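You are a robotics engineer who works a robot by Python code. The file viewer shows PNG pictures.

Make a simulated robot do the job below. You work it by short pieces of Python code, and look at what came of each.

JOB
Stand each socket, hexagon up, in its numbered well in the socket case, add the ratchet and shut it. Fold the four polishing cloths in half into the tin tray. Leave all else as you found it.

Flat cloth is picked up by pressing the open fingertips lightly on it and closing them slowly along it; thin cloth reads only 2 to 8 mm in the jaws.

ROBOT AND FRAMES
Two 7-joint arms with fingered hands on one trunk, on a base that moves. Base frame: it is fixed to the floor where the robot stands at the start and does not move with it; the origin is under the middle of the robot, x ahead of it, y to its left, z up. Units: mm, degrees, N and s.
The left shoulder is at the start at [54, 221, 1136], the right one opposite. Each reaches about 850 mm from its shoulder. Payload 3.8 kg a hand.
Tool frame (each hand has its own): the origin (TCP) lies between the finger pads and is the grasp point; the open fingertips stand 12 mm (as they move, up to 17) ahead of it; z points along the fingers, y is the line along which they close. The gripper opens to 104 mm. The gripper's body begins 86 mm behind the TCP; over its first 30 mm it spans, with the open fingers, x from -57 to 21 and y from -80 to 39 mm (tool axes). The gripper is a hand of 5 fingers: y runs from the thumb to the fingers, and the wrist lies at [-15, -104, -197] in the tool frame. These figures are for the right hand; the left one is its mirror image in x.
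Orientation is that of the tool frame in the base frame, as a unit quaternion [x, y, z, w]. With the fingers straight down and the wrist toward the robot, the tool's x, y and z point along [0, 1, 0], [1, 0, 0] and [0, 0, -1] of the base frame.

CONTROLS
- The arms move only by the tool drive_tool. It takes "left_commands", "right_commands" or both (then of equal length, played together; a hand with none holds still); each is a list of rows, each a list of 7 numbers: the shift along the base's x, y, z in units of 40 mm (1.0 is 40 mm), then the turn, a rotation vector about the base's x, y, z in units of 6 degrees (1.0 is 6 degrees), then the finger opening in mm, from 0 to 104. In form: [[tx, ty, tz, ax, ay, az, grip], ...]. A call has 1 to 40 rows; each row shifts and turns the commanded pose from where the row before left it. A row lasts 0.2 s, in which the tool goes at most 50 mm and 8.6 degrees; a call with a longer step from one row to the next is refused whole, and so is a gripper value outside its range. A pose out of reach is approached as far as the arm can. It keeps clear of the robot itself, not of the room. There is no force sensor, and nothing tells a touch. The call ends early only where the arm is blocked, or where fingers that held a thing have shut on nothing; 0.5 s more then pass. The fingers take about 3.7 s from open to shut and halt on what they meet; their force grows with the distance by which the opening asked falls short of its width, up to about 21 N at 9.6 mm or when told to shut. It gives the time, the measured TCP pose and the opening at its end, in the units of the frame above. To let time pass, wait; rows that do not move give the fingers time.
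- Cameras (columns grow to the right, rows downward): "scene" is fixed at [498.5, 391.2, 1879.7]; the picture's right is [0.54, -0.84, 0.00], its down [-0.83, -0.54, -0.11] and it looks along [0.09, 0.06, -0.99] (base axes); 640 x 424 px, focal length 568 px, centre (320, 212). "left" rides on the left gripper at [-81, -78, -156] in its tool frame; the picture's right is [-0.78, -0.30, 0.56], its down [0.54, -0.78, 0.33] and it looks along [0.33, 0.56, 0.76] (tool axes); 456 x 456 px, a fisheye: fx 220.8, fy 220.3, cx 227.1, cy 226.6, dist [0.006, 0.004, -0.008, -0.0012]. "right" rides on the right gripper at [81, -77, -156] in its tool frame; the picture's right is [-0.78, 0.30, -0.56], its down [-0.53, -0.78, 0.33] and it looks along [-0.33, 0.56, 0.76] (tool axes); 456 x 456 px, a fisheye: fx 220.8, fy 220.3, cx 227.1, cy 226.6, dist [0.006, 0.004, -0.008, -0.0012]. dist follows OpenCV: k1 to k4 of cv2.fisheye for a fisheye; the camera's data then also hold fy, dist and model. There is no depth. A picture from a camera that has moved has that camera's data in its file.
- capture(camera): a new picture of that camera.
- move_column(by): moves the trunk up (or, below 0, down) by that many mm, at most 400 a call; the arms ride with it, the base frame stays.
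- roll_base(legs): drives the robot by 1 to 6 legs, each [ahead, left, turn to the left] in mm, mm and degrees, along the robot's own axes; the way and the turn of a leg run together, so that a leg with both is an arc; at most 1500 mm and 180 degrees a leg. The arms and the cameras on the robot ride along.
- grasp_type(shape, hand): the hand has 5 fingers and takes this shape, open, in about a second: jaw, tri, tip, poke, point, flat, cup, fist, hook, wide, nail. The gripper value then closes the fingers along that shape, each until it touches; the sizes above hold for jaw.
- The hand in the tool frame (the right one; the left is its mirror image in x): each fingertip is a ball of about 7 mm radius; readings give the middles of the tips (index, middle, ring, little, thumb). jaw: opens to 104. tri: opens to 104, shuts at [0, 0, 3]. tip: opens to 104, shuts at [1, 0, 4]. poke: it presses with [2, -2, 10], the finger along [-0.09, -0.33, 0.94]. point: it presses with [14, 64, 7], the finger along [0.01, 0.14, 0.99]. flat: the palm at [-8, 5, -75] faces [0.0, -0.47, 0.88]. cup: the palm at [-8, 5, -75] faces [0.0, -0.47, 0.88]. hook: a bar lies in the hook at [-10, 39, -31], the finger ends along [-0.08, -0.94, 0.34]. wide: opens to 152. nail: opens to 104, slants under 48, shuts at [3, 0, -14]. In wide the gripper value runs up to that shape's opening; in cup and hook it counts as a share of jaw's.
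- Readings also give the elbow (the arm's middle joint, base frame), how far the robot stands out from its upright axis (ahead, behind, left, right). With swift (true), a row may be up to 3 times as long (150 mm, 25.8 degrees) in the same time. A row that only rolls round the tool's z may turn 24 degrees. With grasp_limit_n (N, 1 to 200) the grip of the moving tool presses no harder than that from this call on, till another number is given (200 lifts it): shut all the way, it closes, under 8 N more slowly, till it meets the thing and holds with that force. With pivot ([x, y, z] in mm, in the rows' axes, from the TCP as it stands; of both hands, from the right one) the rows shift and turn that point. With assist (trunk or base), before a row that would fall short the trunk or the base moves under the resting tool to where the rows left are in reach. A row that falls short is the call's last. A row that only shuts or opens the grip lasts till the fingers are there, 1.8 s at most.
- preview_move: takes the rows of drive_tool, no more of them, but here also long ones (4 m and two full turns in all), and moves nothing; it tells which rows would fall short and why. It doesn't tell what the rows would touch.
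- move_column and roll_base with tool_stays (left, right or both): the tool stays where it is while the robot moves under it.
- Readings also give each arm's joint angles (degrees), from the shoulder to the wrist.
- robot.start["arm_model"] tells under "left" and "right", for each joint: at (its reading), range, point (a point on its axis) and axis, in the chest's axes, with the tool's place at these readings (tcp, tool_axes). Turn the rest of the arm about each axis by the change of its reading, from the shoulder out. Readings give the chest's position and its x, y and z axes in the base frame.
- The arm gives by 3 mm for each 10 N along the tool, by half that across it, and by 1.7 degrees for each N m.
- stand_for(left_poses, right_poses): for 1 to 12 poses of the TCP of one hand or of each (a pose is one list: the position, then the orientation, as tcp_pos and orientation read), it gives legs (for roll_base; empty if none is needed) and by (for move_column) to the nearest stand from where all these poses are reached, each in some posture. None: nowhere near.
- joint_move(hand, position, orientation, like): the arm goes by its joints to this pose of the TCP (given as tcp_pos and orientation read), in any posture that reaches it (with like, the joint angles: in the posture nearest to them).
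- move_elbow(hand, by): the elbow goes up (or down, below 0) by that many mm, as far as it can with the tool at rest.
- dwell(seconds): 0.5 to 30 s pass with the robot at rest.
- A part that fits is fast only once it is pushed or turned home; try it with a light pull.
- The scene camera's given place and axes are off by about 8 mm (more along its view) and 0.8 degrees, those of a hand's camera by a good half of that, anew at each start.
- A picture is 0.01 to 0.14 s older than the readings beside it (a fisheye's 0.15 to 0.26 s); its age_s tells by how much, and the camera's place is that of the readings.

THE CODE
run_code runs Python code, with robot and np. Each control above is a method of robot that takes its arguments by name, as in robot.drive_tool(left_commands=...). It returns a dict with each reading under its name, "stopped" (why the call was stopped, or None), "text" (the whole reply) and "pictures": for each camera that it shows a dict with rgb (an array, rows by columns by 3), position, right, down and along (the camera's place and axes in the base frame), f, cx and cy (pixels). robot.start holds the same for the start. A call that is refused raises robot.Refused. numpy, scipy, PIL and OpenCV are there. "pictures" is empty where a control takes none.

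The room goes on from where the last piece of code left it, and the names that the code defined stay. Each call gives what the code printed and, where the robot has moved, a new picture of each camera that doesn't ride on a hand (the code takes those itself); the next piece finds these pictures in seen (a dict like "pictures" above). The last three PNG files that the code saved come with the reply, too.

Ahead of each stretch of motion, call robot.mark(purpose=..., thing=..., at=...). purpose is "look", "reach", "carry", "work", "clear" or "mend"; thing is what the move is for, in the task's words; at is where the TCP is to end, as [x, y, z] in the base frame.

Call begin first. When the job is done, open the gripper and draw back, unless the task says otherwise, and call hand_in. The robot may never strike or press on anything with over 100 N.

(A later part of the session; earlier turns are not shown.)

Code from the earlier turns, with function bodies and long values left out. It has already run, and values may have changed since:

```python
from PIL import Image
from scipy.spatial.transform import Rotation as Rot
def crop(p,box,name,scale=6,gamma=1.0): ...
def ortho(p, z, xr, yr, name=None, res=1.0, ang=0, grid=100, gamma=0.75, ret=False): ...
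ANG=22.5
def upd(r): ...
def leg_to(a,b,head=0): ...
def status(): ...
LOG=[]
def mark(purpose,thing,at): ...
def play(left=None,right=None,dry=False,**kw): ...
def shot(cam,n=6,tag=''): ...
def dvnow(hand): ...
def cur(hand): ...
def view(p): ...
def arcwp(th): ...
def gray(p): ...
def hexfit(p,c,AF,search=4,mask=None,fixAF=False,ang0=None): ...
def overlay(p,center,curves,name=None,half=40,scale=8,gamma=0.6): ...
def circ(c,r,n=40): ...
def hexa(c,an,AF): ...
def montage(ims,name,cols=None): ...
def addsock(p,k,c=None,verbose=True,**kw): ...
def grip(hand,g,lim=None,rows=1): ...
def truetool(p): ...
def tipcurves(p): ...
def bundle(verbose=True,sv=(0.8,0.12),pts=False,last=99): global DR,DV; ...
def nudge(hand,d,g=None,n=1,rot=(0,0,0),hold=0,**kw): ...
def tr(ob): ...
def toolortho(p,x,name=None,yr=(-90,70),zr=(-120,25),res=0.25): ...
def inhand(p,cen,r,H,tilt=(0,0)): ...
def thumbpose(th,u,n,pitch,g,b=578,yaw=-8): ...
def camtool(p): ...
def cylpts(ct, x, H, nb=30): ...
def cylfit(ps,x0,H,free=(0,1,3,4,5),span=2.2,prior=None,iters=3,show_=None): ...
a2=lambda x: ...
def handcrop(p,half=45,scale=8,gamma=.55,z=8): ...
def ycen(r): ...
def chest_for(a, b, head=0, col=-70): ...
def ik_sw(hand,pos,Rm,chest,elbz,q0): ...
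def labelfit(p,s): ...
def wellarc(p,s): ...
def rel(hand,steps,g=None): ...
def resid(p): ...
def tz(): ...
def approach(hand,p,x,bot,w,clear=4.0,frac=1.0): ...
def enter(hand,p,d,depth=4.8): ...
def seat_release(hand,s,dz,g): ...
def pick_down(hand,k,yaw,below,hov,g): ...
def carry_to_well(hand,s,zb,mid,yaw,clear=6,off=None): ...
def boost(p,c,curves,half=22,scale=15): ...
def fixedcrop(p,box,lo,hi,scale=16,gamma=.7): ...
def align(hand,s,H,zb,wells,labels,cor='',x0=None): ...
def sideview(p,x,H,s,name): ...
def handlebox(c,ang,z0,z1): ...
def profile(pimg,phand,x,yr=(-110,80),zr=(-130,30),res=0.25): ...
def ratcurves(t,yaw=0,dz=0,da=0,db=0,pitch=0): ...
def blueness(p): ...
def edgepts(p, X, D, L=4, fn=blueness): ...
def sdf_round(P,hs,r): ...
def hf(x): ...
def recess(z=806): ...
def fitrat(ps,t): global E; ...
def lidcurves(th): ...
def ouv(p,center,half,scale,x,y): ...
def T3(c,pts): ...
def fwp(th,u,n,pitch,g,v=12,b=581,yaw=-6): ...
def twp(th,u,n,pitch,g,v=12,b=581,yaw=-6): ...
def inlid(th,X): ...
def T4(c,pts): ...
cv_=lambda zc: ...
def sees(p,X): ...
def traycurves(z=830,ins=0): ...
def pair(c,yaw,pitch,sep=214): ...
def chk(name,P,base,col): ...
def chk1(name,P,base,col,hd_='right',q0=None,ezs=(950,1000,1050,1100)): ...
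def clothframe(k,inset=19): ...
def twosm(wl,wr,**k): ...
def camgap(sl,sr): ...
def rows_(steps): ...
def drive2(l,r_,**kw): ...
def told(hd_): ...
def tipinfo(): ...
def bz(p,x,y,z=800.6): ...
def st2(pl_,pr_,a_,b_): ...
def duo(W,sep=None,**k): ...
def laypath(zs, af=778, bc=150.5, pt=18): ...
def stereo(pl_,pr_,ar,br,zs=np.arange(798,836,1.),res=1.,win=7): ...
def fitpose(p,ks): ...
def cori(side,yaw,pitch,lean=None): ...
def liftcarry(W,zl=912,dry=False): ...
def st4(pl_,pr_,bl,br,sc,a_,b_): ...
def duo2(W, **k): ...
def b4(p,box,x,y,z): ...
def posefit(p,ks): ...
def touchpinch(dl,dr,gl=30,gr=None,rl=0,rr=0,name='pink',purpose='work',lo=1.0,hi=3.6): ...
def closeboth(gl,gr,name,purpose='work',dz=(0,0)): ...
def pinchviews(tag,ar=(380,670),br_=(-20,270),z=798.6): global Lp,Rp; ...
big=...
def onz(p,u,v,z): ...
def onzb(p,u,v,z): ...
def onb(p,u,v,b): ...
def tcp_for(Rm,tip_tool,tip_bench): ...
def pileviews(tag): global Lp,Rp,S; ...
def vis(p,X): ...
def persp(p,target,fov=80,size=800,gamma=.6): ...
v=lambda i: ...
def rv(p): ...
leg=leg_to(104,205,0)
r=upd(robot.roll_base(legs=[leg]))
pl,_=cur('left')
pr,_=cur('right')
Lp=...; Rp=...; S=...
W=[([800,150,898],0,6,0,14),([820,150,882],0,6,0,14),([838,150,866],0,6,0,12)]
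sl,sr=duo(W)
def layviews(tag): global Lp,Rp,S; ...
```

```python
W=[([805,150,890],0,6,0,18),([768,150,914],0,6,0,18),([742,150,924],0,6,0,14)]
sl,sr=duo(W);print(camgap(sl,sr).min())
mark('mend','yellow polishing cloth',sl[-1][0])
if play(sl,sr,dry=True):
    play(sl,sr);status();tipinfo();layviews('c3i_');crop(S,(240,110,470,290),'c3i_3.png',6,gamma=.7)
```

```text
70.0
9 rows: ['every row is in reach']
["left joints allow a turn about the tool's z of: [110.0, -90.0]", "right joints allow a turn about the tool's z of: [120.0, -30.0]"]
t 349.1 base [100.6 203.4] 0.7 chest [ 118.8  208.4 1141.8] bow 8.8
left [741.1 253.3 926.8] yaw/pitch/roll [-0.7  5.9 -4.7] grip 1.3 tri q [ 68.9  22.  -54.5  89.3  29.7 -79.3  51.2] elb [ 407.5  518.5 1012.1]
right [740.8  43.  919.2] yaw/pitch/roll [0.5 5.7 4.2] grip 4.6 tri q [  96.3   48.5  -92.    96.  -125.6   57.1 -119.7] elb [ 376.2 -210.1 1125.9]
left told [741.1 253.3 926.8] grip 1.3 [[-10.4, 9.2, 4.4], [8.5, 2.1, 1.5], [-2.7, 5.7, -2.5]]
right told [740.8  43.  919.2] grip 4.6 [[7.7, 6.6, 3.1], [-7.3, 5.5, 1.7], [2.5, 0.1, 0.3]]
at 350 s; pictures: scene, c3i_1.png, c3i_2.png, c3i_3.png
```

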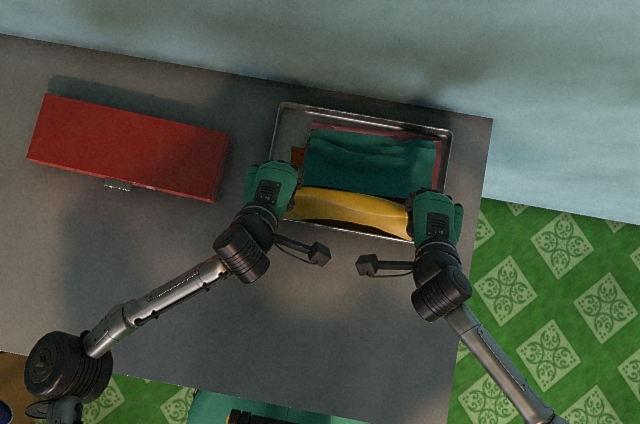

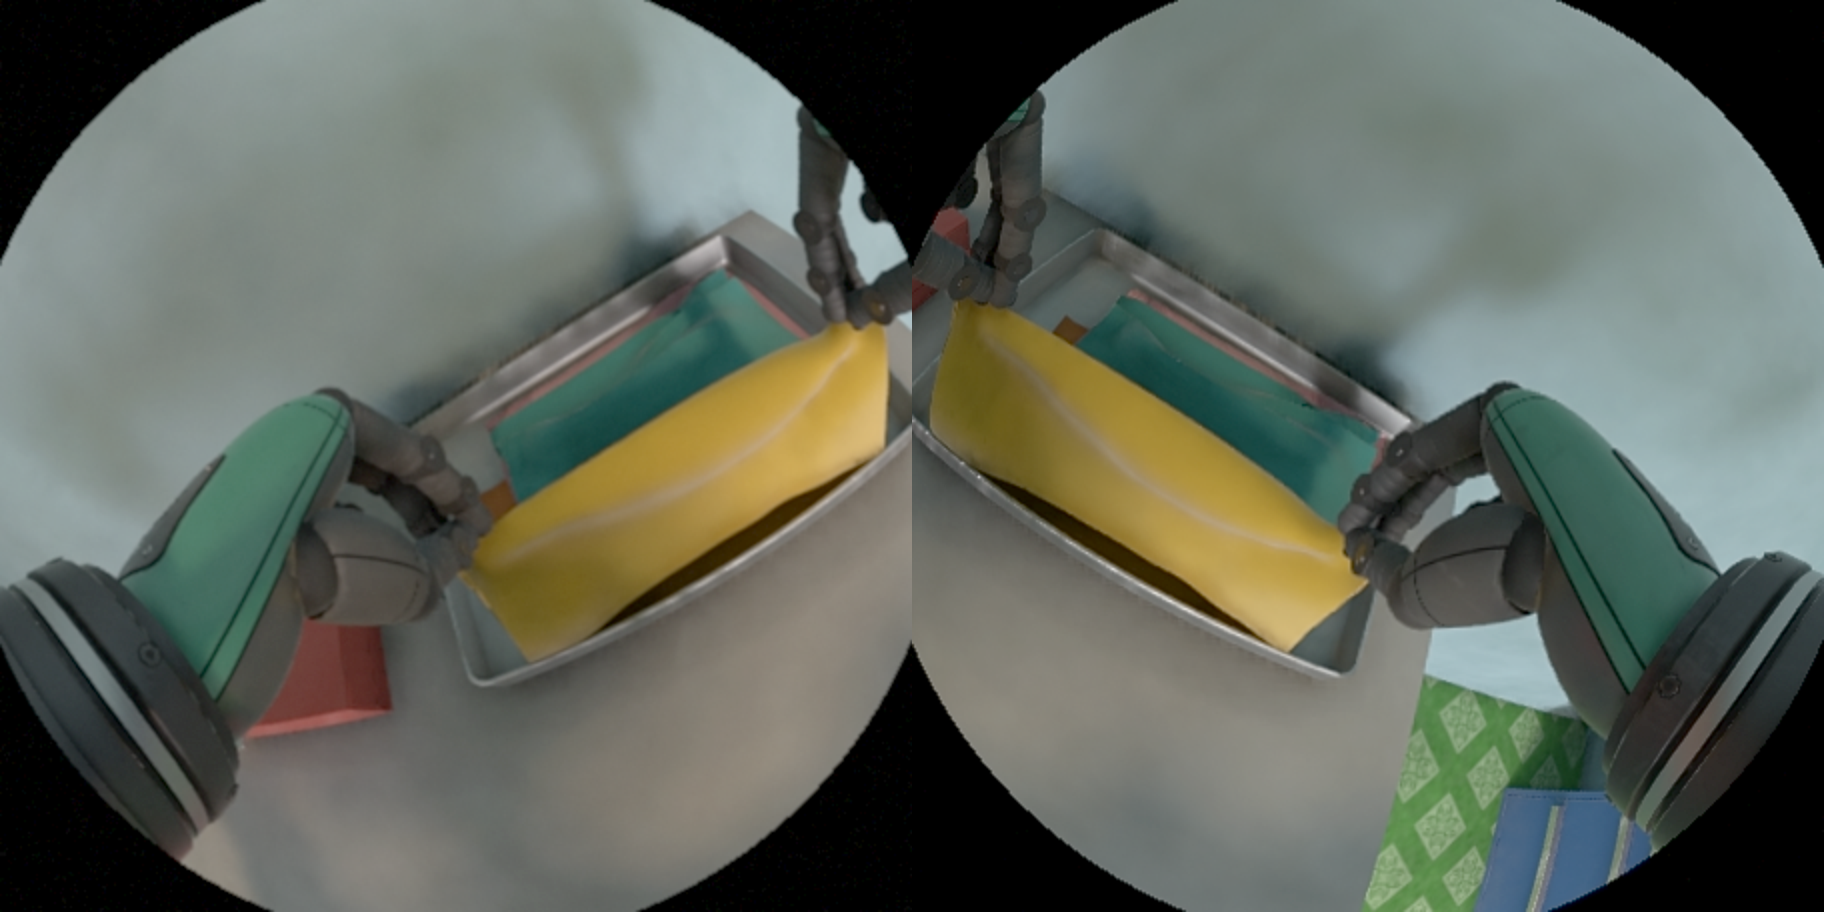

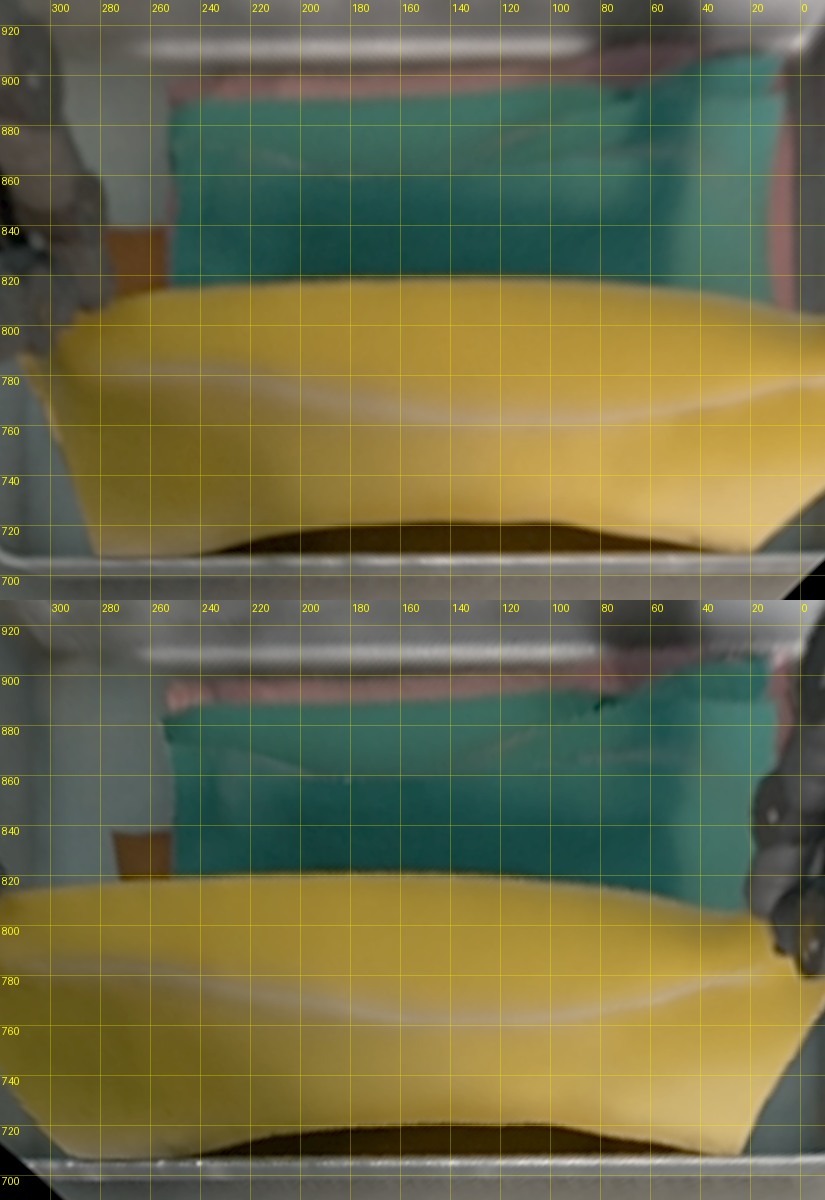

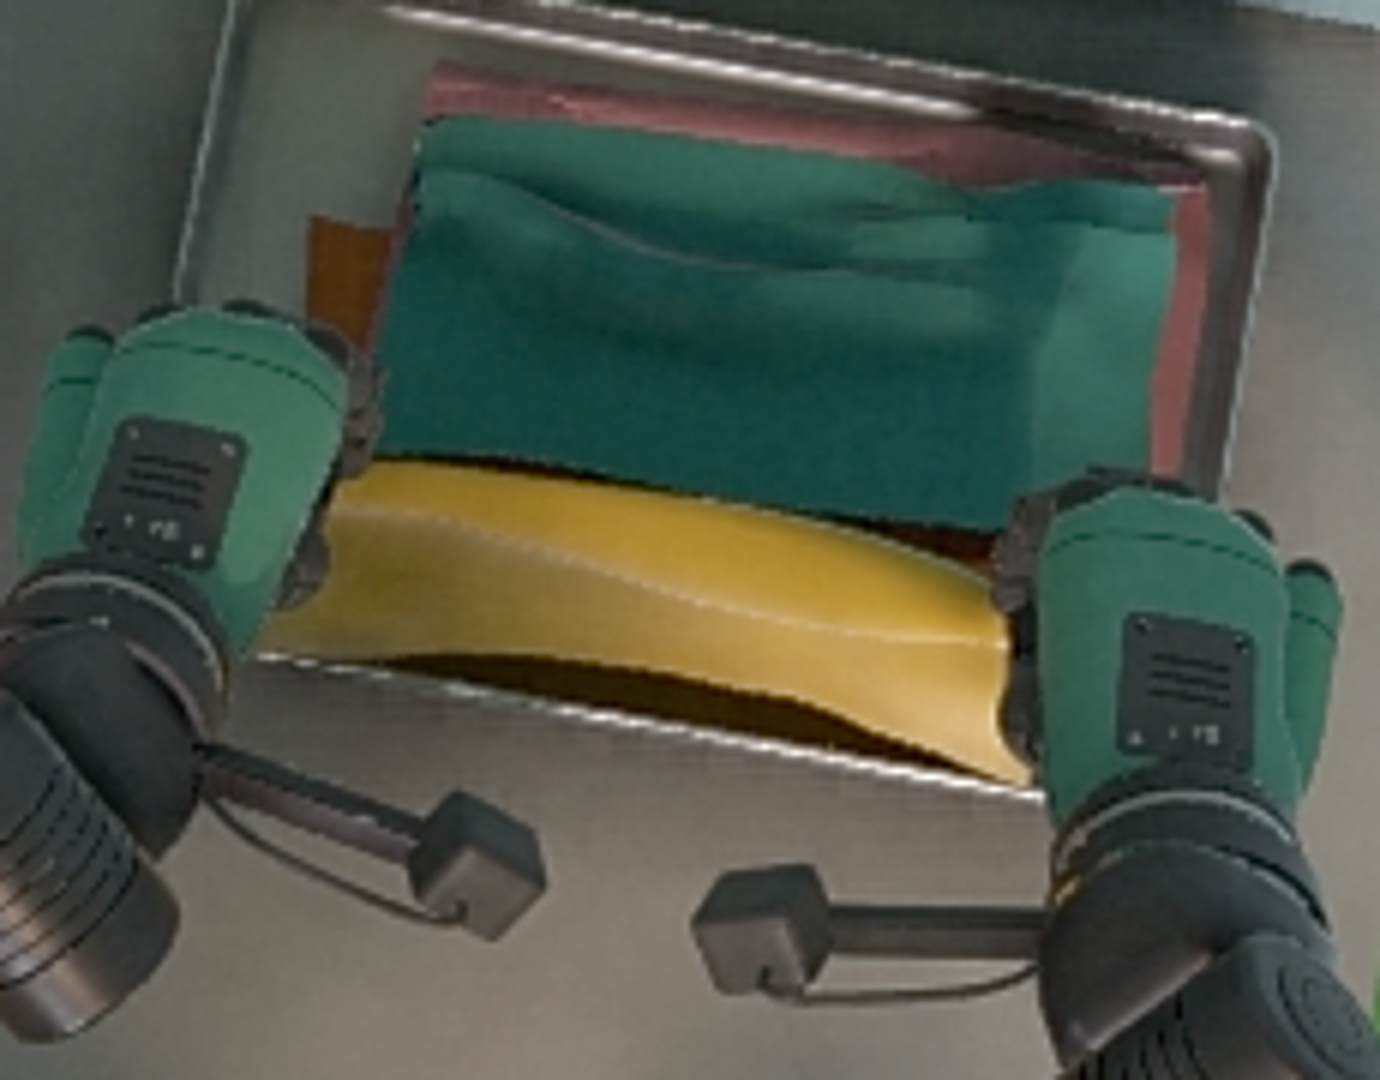

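```python
W=[([746,150,908],0,6,0,12),([768,150,882],0,6,0,14),([794,150,860],0,6,0,14),([808,150,850],0,6,0,10)]
sl,sr=duo(W);print(camgap(sl,sr).min())
mark('work','yellow polishing cloth',sl[-1][0])
if play(sl,sr,dry=True):
    play(sl,sr);status();tipinfo();layviews('c3j_');crop(S,(240,110,470,290),'c3j_3.png',6,gamma=.7)
```

```text
70.0
10 rows: ['every row is in reach']
["left joints allow a turn about the tool's z of: [70.0, -60.0]", "right joints allow a turn about the tool's z of: [80.0, -20.0]"]
t 352.4 base [100.6 203.4] 0.7 chest [ 118.7  208.5 1141.8] bow 8.8
left [807.3 254.  852.2] yaw/pitch/roll [-0.8  6.2 -5.2] grip 1.3 tri q [ 68.7  13.8 -56.   65.4  27.4 -62.4  45.2] elb [ 415.4  477.3 1004.9]
right [808.4  43.6 846.6] yaw/pitch/roll [0.6 5.6 3.6] grip 4.0 tri q [  89.7   35.5  -93.5   72.  -125.3   46.  -126.7] elb [ 411.4 -156.4 1093.9]
left told [807.3 254.  852.2] grip 1.3 [[-10.4, 9.2, 4.4], [8.5, 2.1, 1.5], [-2.7, 5.7, -2.5]]
right told [808.4  43.6 846.6] grip 4.0 [[7.7, 6.6, 3.1], [-9.3, 4.8, 1.4], [2.5, 0.1, 0.3]]
at 352 s; pictures: scene, c3j_1.png, c3j_2.png, c3j_3.png
```

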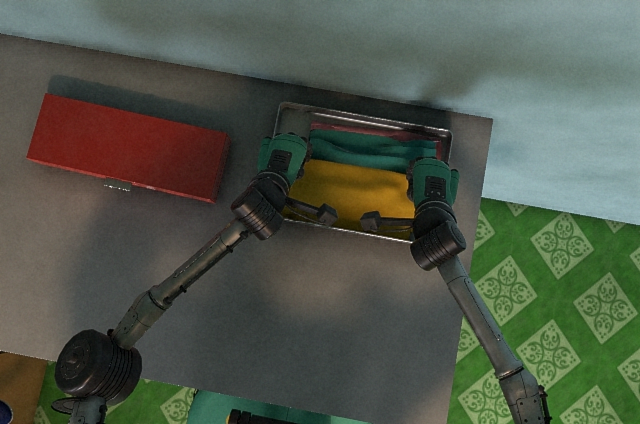

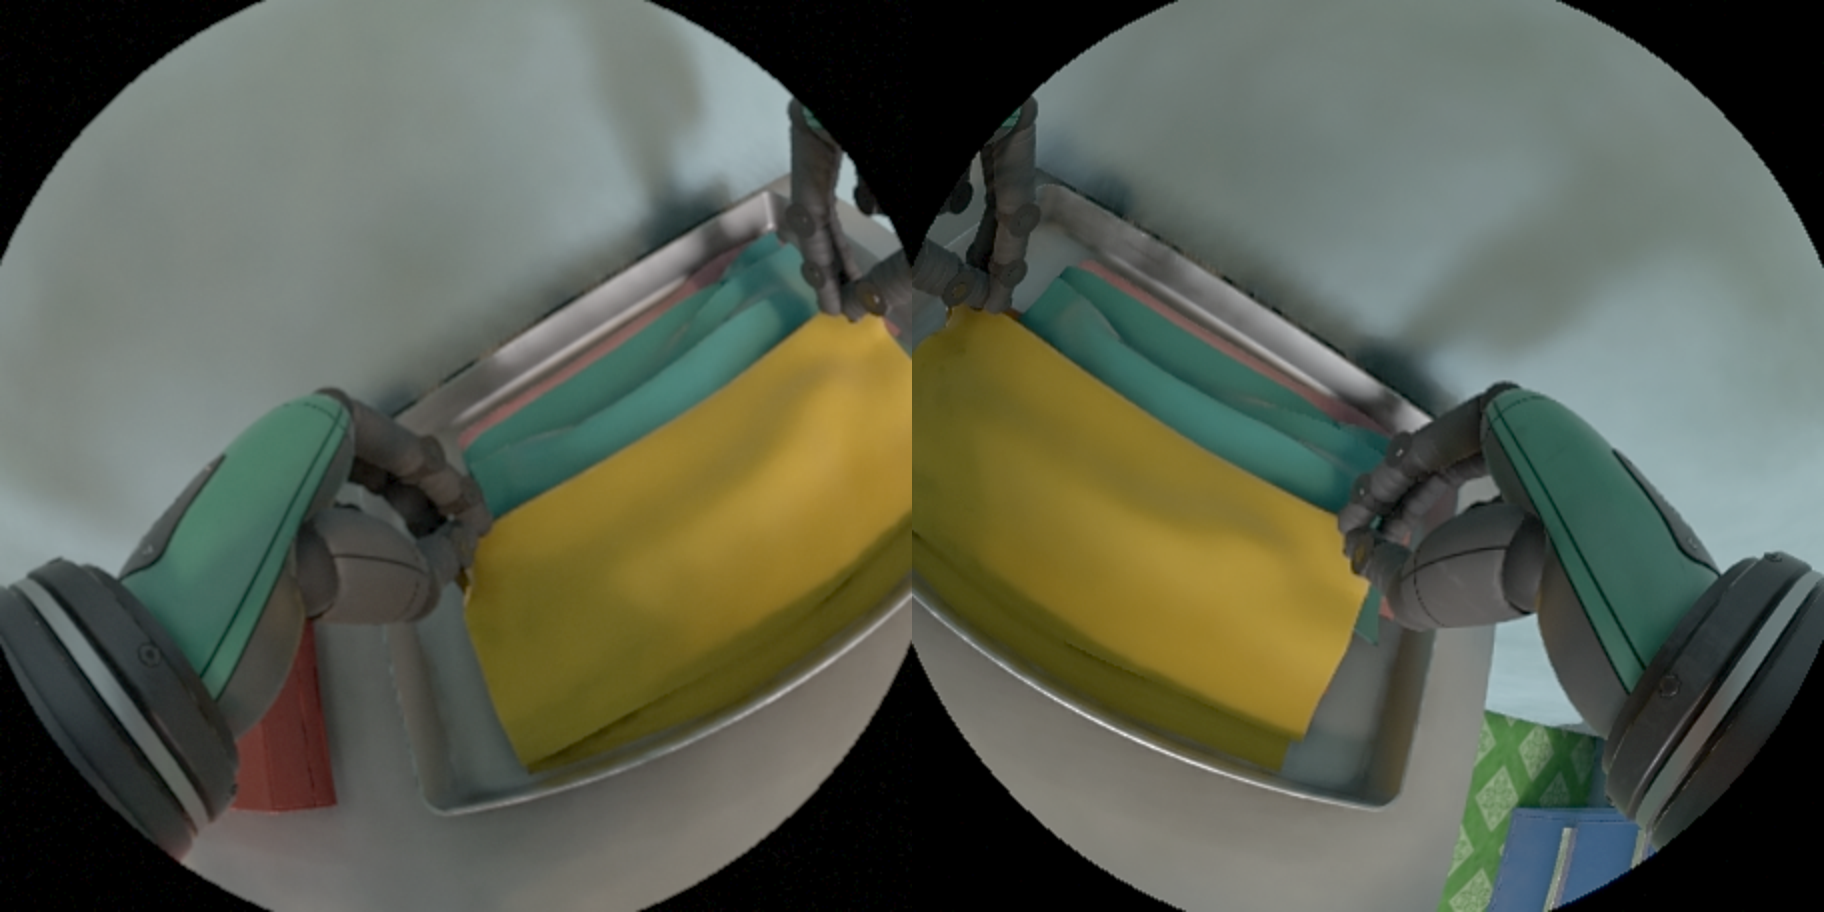

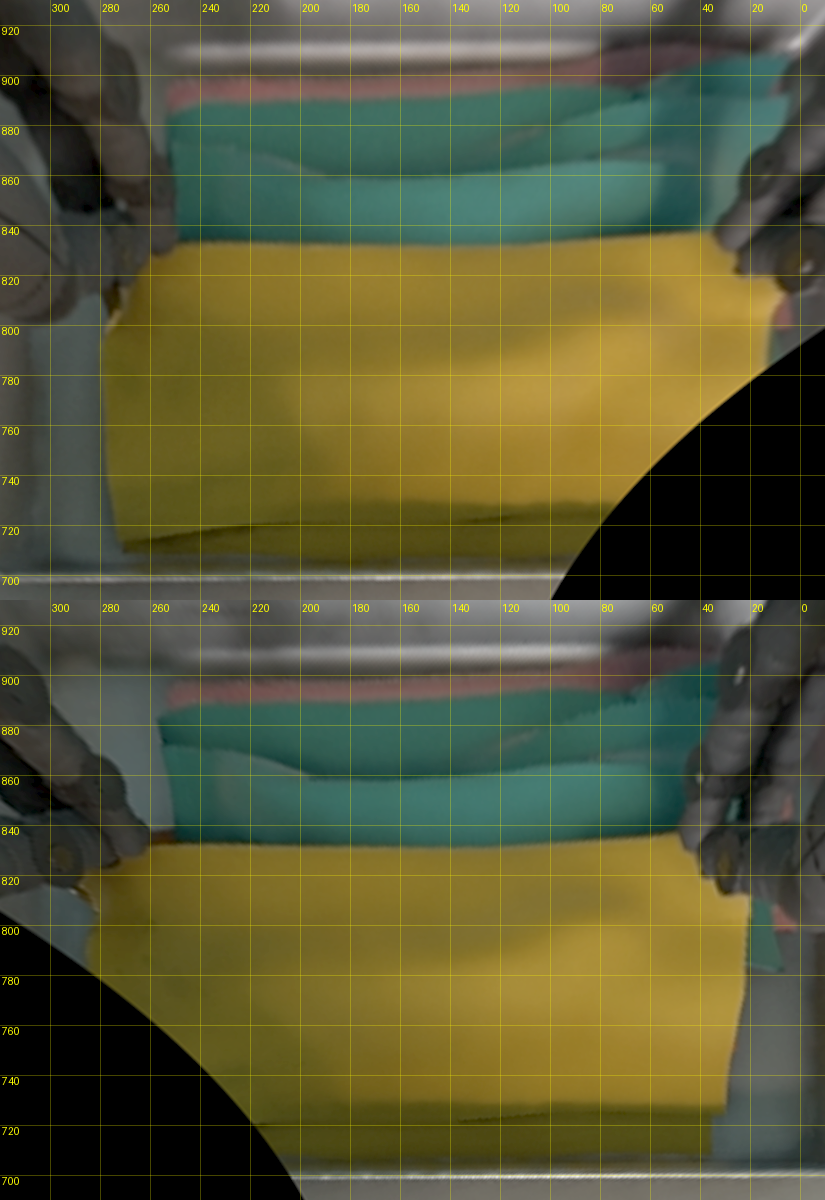

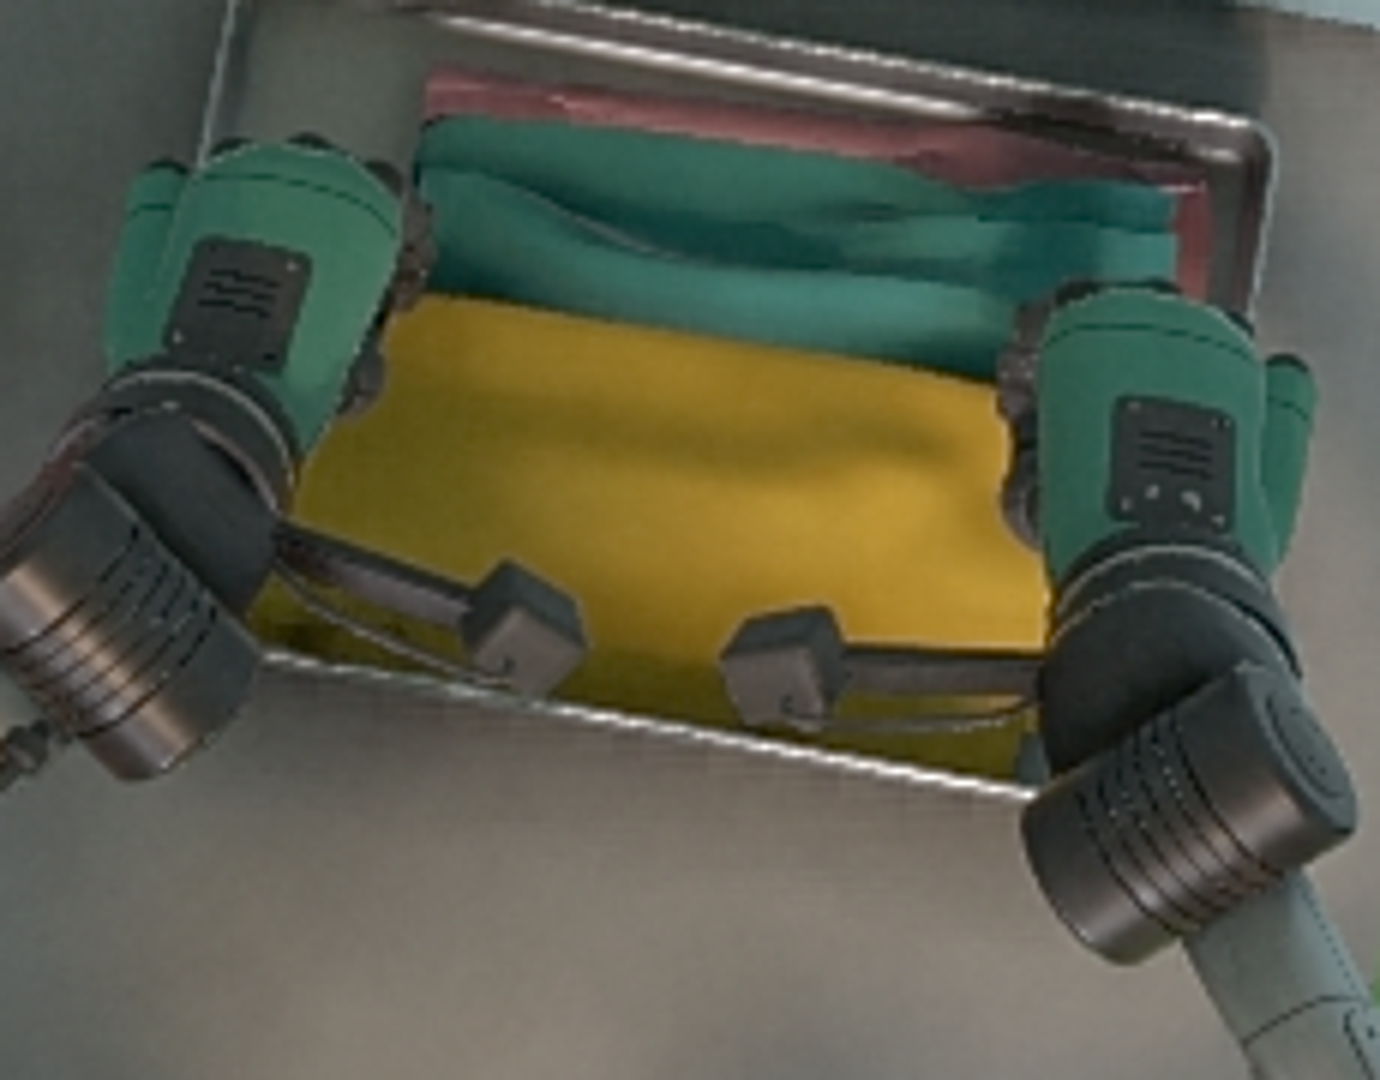

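```python
mark('clear','yellow polishing cloth',cur('left')[0]+[11,0,42])
st=[((2,0,-5),0),((2,0,-2),14),((2,0,0),20),((2,0,0),26),((3,0,1),30),((2,0,4),30),((0,0,10),30),((0,0,16),30),((-2,0,18),30)]
drive2(st,st);status();tipinfo();layviews('c3k_')
```

```text
t 354.6 base [100.6 203.4] 0.7 chest [ 118.3  208.4 1142.2] bow 8.8
left [817.1 254.4 893.8] yaw/pitch/roll [-0.8  6.1 -5.1] grip 29.4 tri q [ 73.3  13.  -55.5  63.8  30.5 -65.2  43.3] elb [ 425.3  473.1 1026.9]
right [818.5  43.7 888.8] yaw/pitch/roll [0.5 5.7 3.5] grip 29.1 tri q [  93.2   34.8  -91.8   70.6 -121.    49.3 -130.8] elb [ 415.  -153.2 1111. ]
left told [817.1 254.4 893.8] grip 29.4 [[-9.4, 22.1, 3.3], [8.8, 22.4, 4.2], [0.7, -23.3, 3.1]]
right told [818.5  43.7 888.8] grip 29.1 [[9.0, 22.5, 4.1], [-9.1, 22.1, 3.9], [-0.3, -23.1, 2.5]]
at 355 s; pictures: scene, c3k_1.png, c3k_2.png
```

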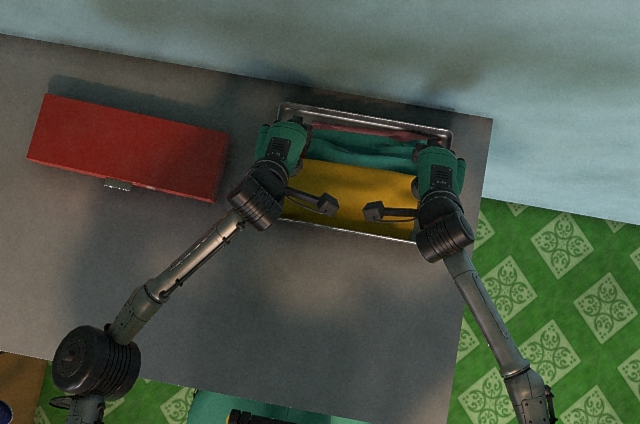

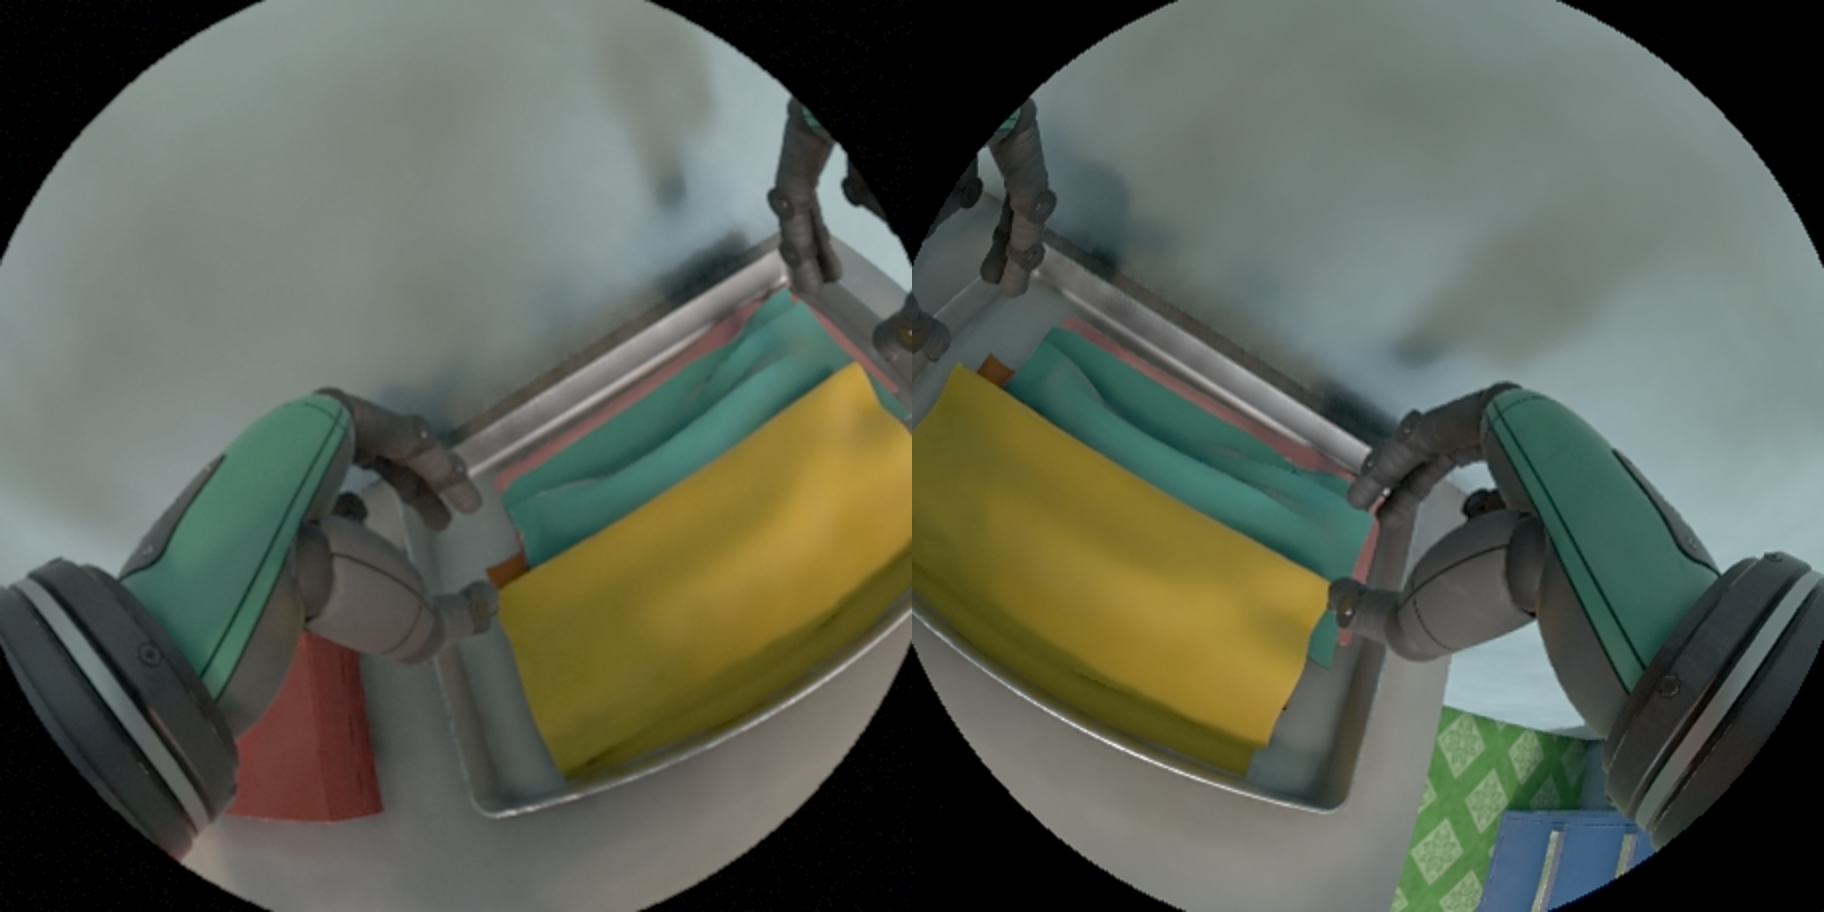

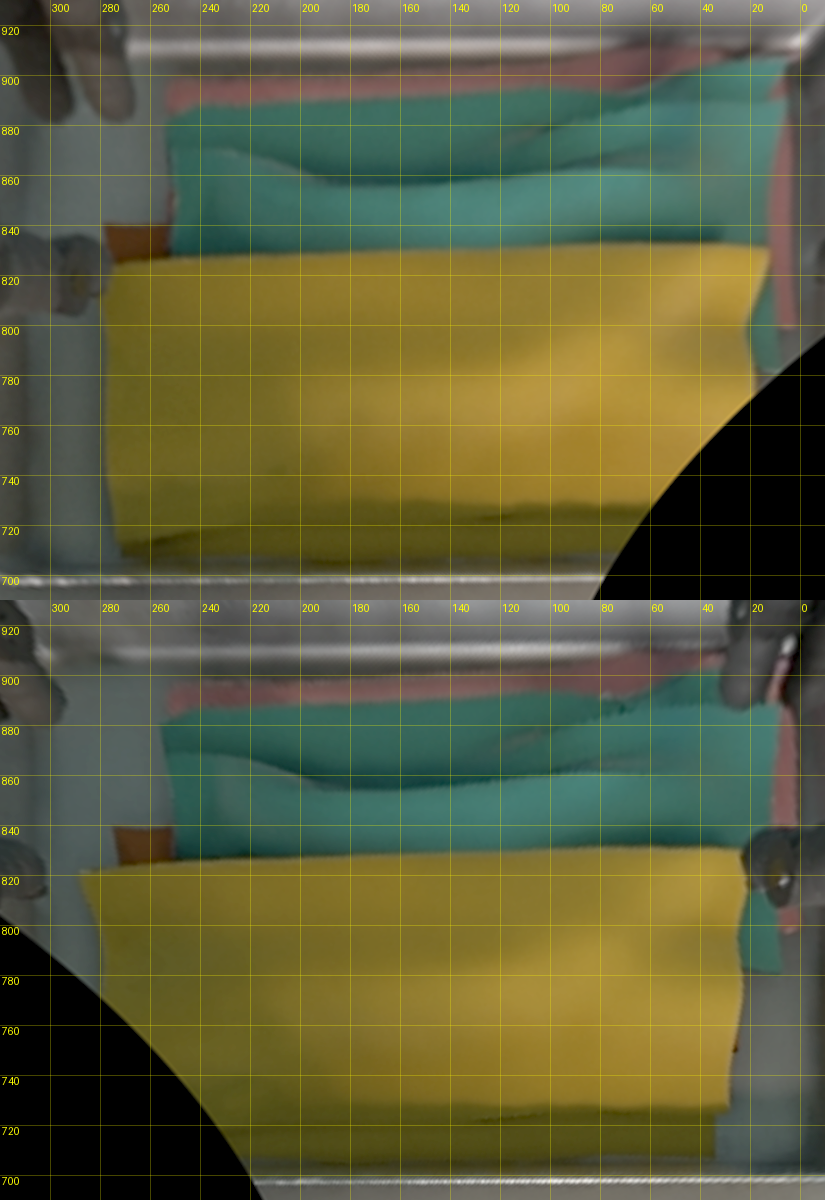

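```python
wl=[([785,275,945],cori('left',0,6),104,28),([660,350,1015],cori('left',0,5),104,40),([570,400,1035],cori('left',0,4),104,36)]
wr=[([785,35,945],cori('right',0,6),104,28),([660,25,1015],cori('right',0,5),104,40),([570,20,1035],cori('right',0,4),104,36)]
sl,sr=twosm(wl,wr);print(camgap(sl,sr).min())
mark('clear','yellow polishing cloth',sl[-1][0])
if play(sl,sr,dry=True):
    play(sl,sr);status()
    Lp=shot('left');Rp=shot('right');S=shot('scene')
    montage([big(Lp),big(Rp)],'c3l_1.png')
    ortho(view(S),815,(680,945),(-35,335),'c3l_2.png',res=.3,ang=ANG,grid=20,gamma=.6)
    S0=[p for p in LOG if p['cam']=='scene'][0]
    f2=lambda p:Image.fromarray((255*(p['rgb']/255.)**.7).astype(np.uint8)).resize((1280,848),Image.BICUBIC)
    montage([f2(S0),f2(S)],'c3l_3.png',cols=1)
```

```text
70.0
19 rows: ['every row is in reach']
["left joints allow a turn about the tool's z of: [220.0, -120.0]", "right joints allow a turn about the tool's z of: [310.0, -40.0]"]
t 360.1 base [100.6 203.4] 0.7 chest [ 118.3  208.4 1143. ] bow 8.7
left [ 570.1  398.2 1038.4] yaw/pitch/roll [-0.5  4.3 -4.9] grip 99.9 tri q [ 60.6  57.5 -30.9 132.   57.2 -95.5  53.9] elb [ 304.1  668.6 1052. ]
right [ 569.8   18.4 1030.3] yaw/pitch/roll [0.3 4.  4.2] grip 97.7 tri q [ 107.6   72.6  -83.   132.9 -112.    76.6 -115.5] elb [ 274.3 -281.4 1159.1]
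at 362 s; pictures: scene, c3l_1.png, c3l_2.png, c3l_3.png
```

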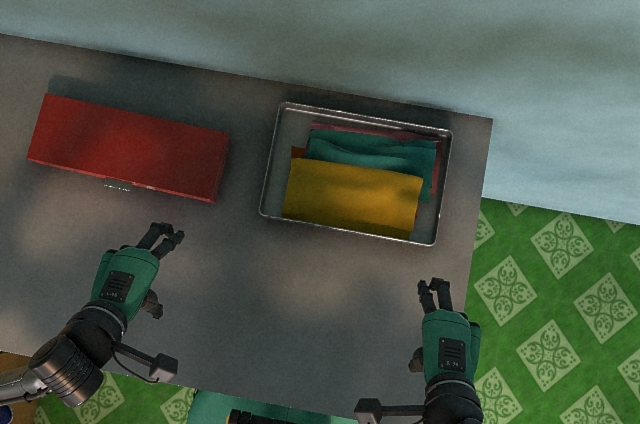

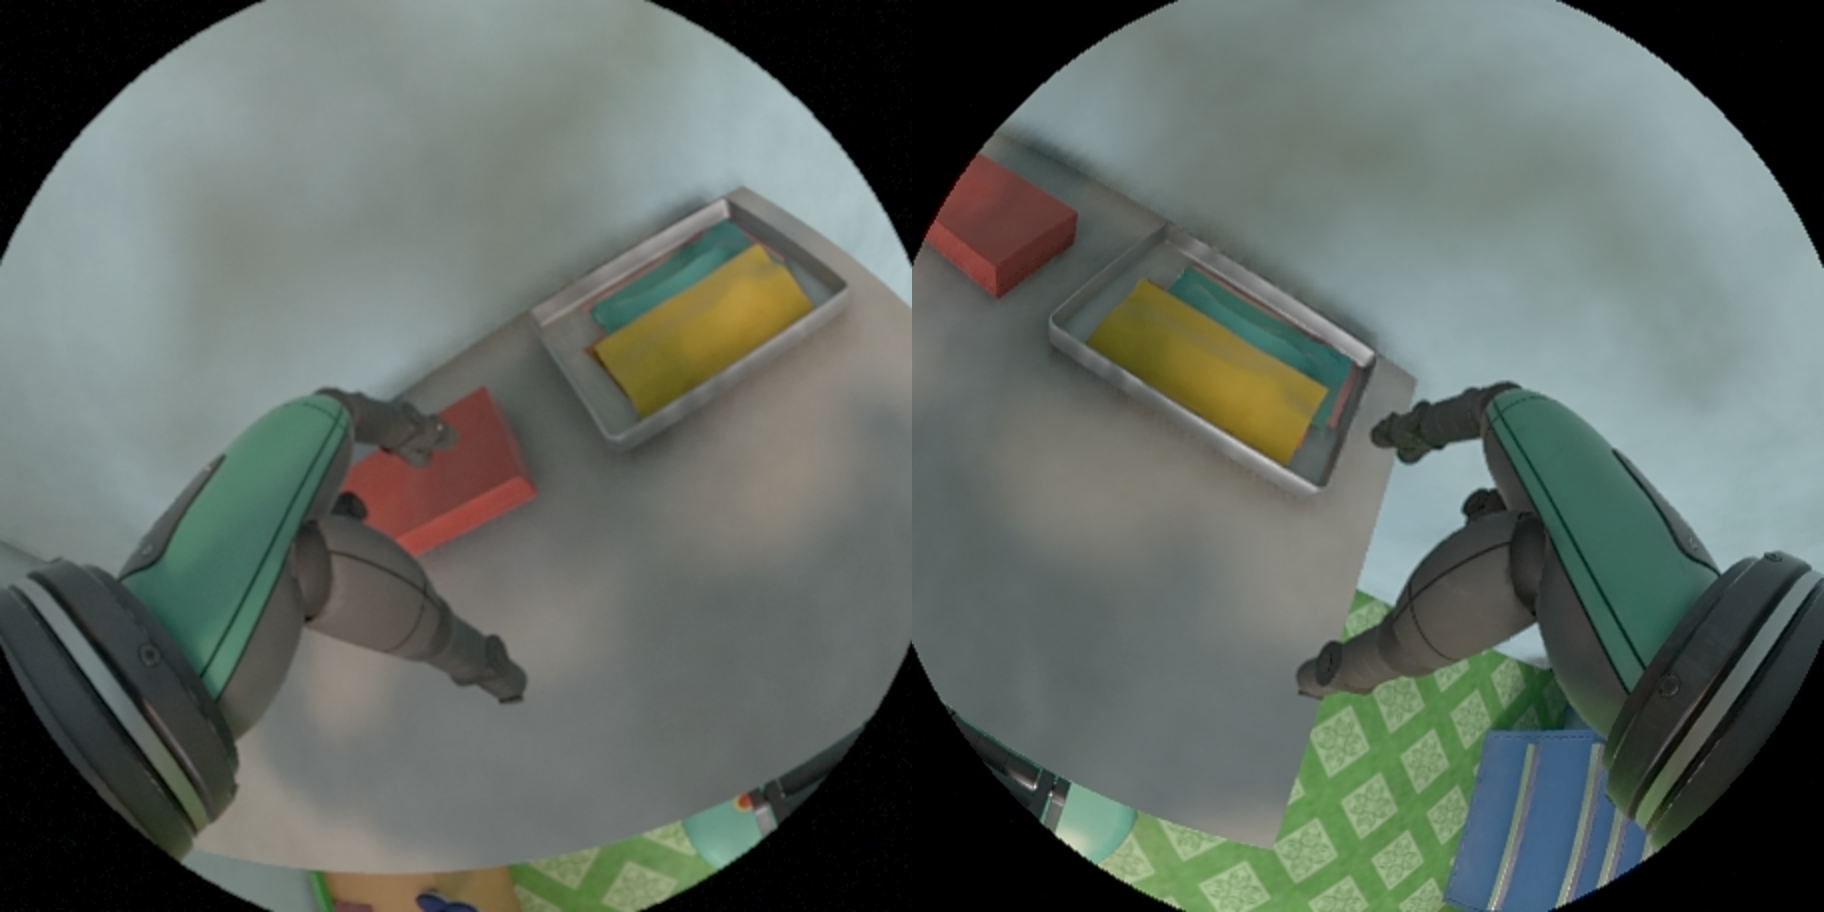

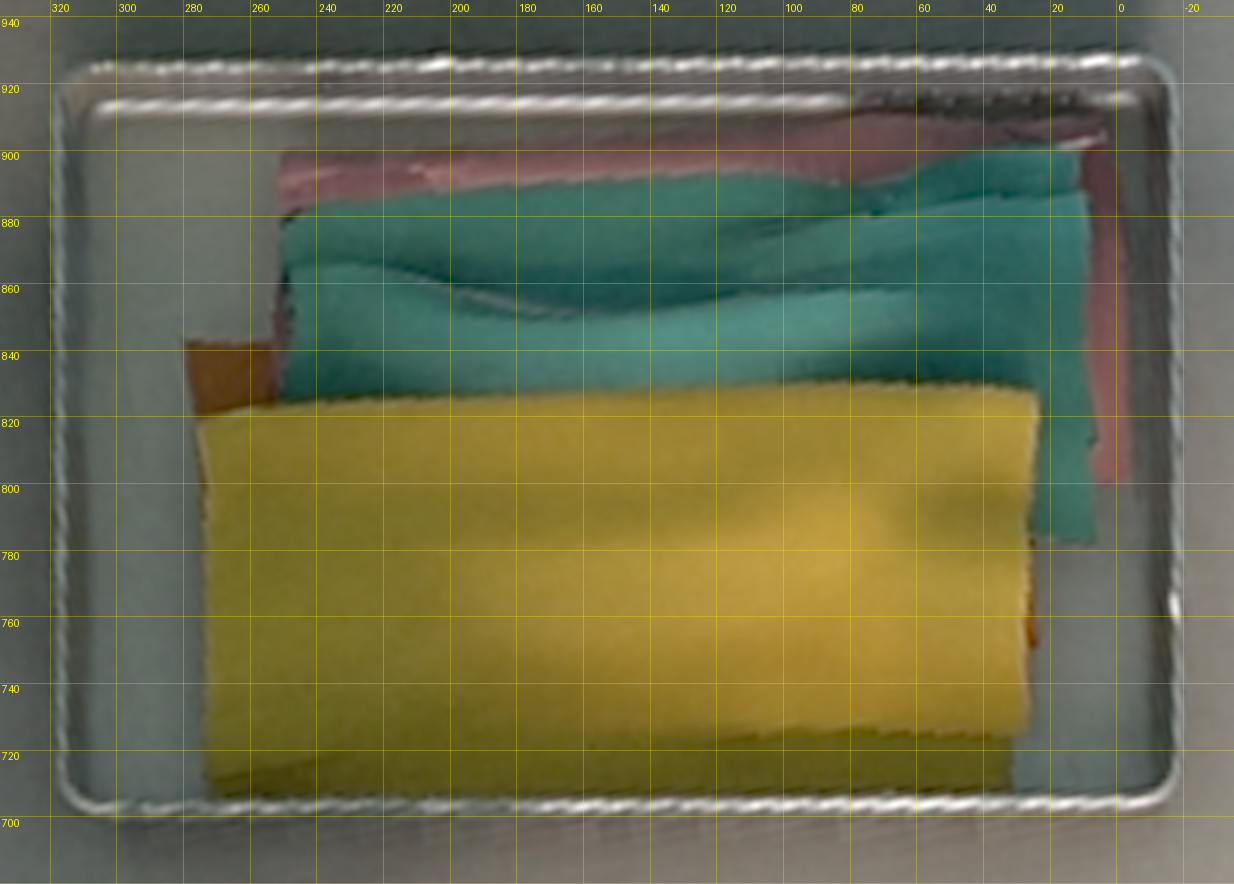

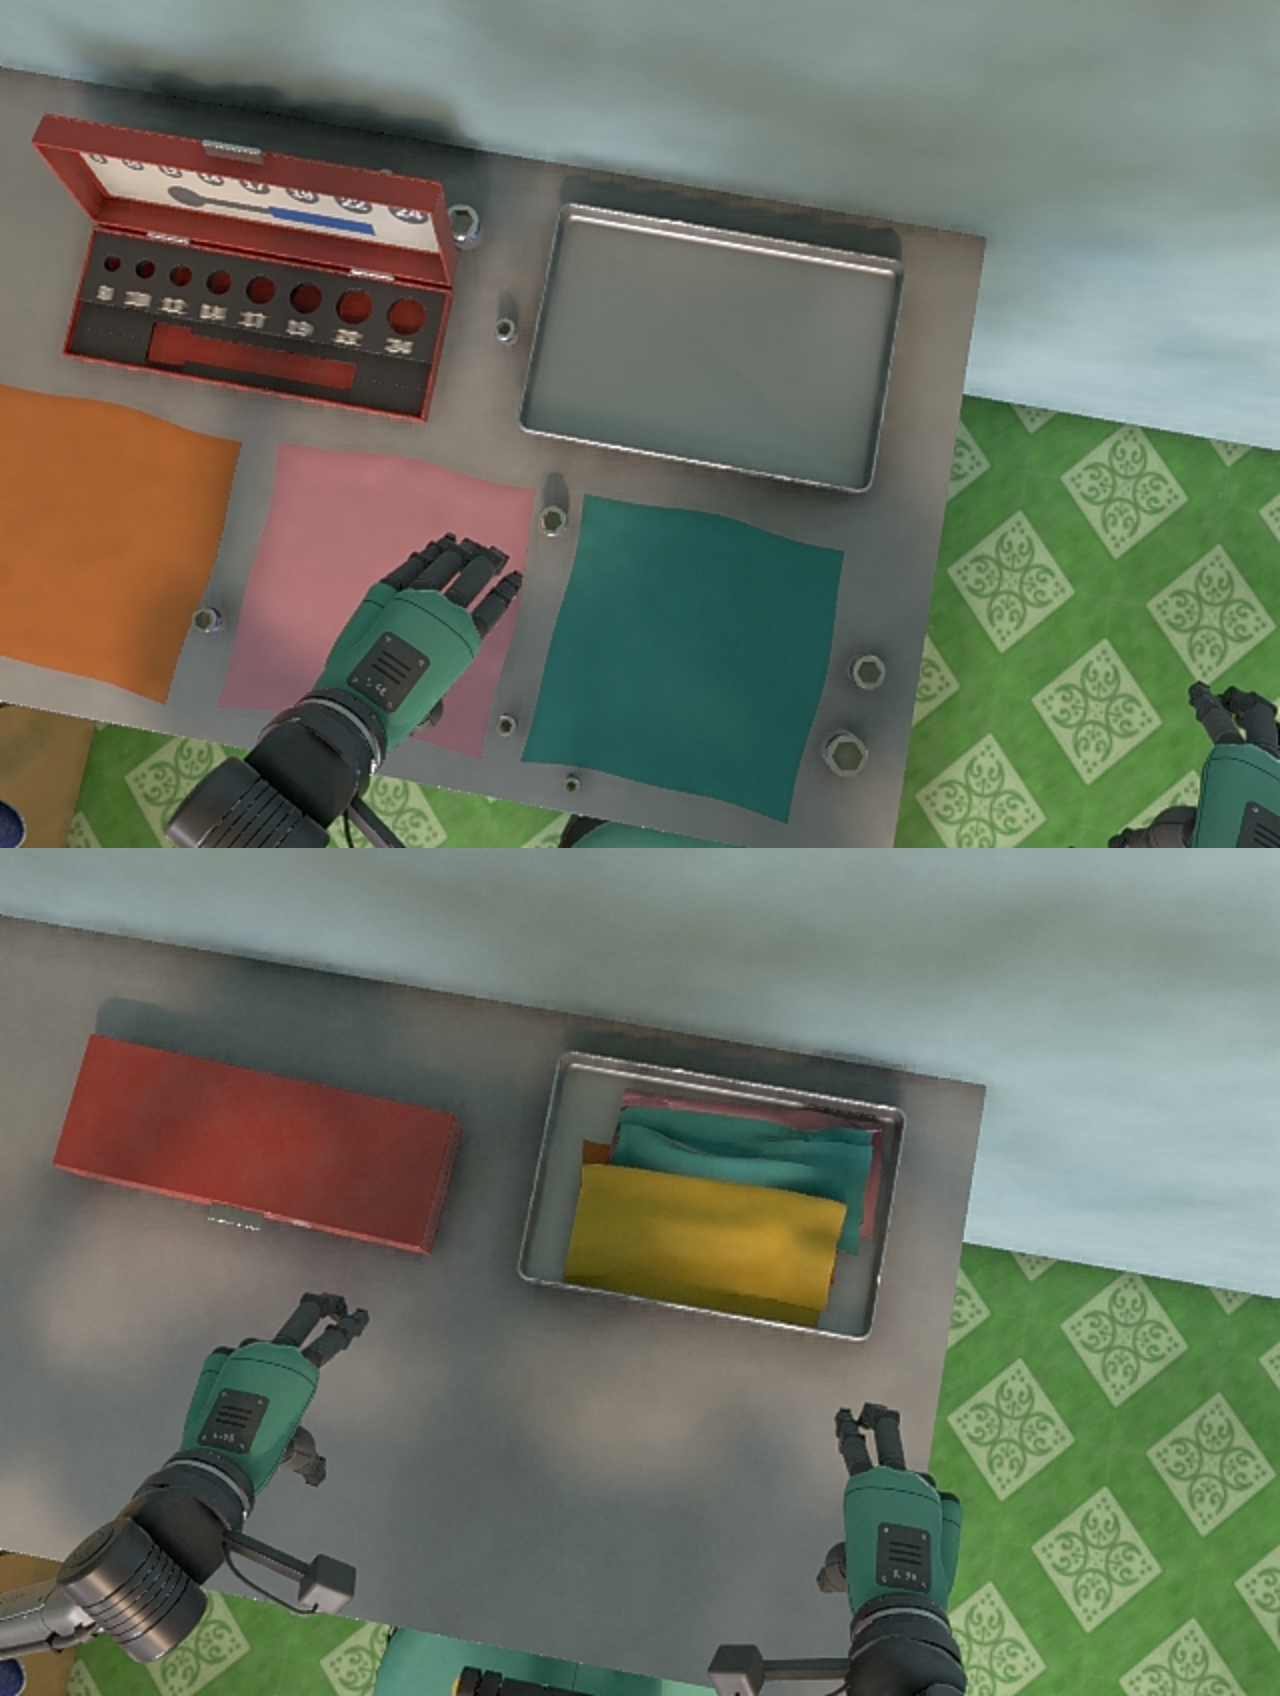

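Request:
hand_in()

```text
Handed in.
```

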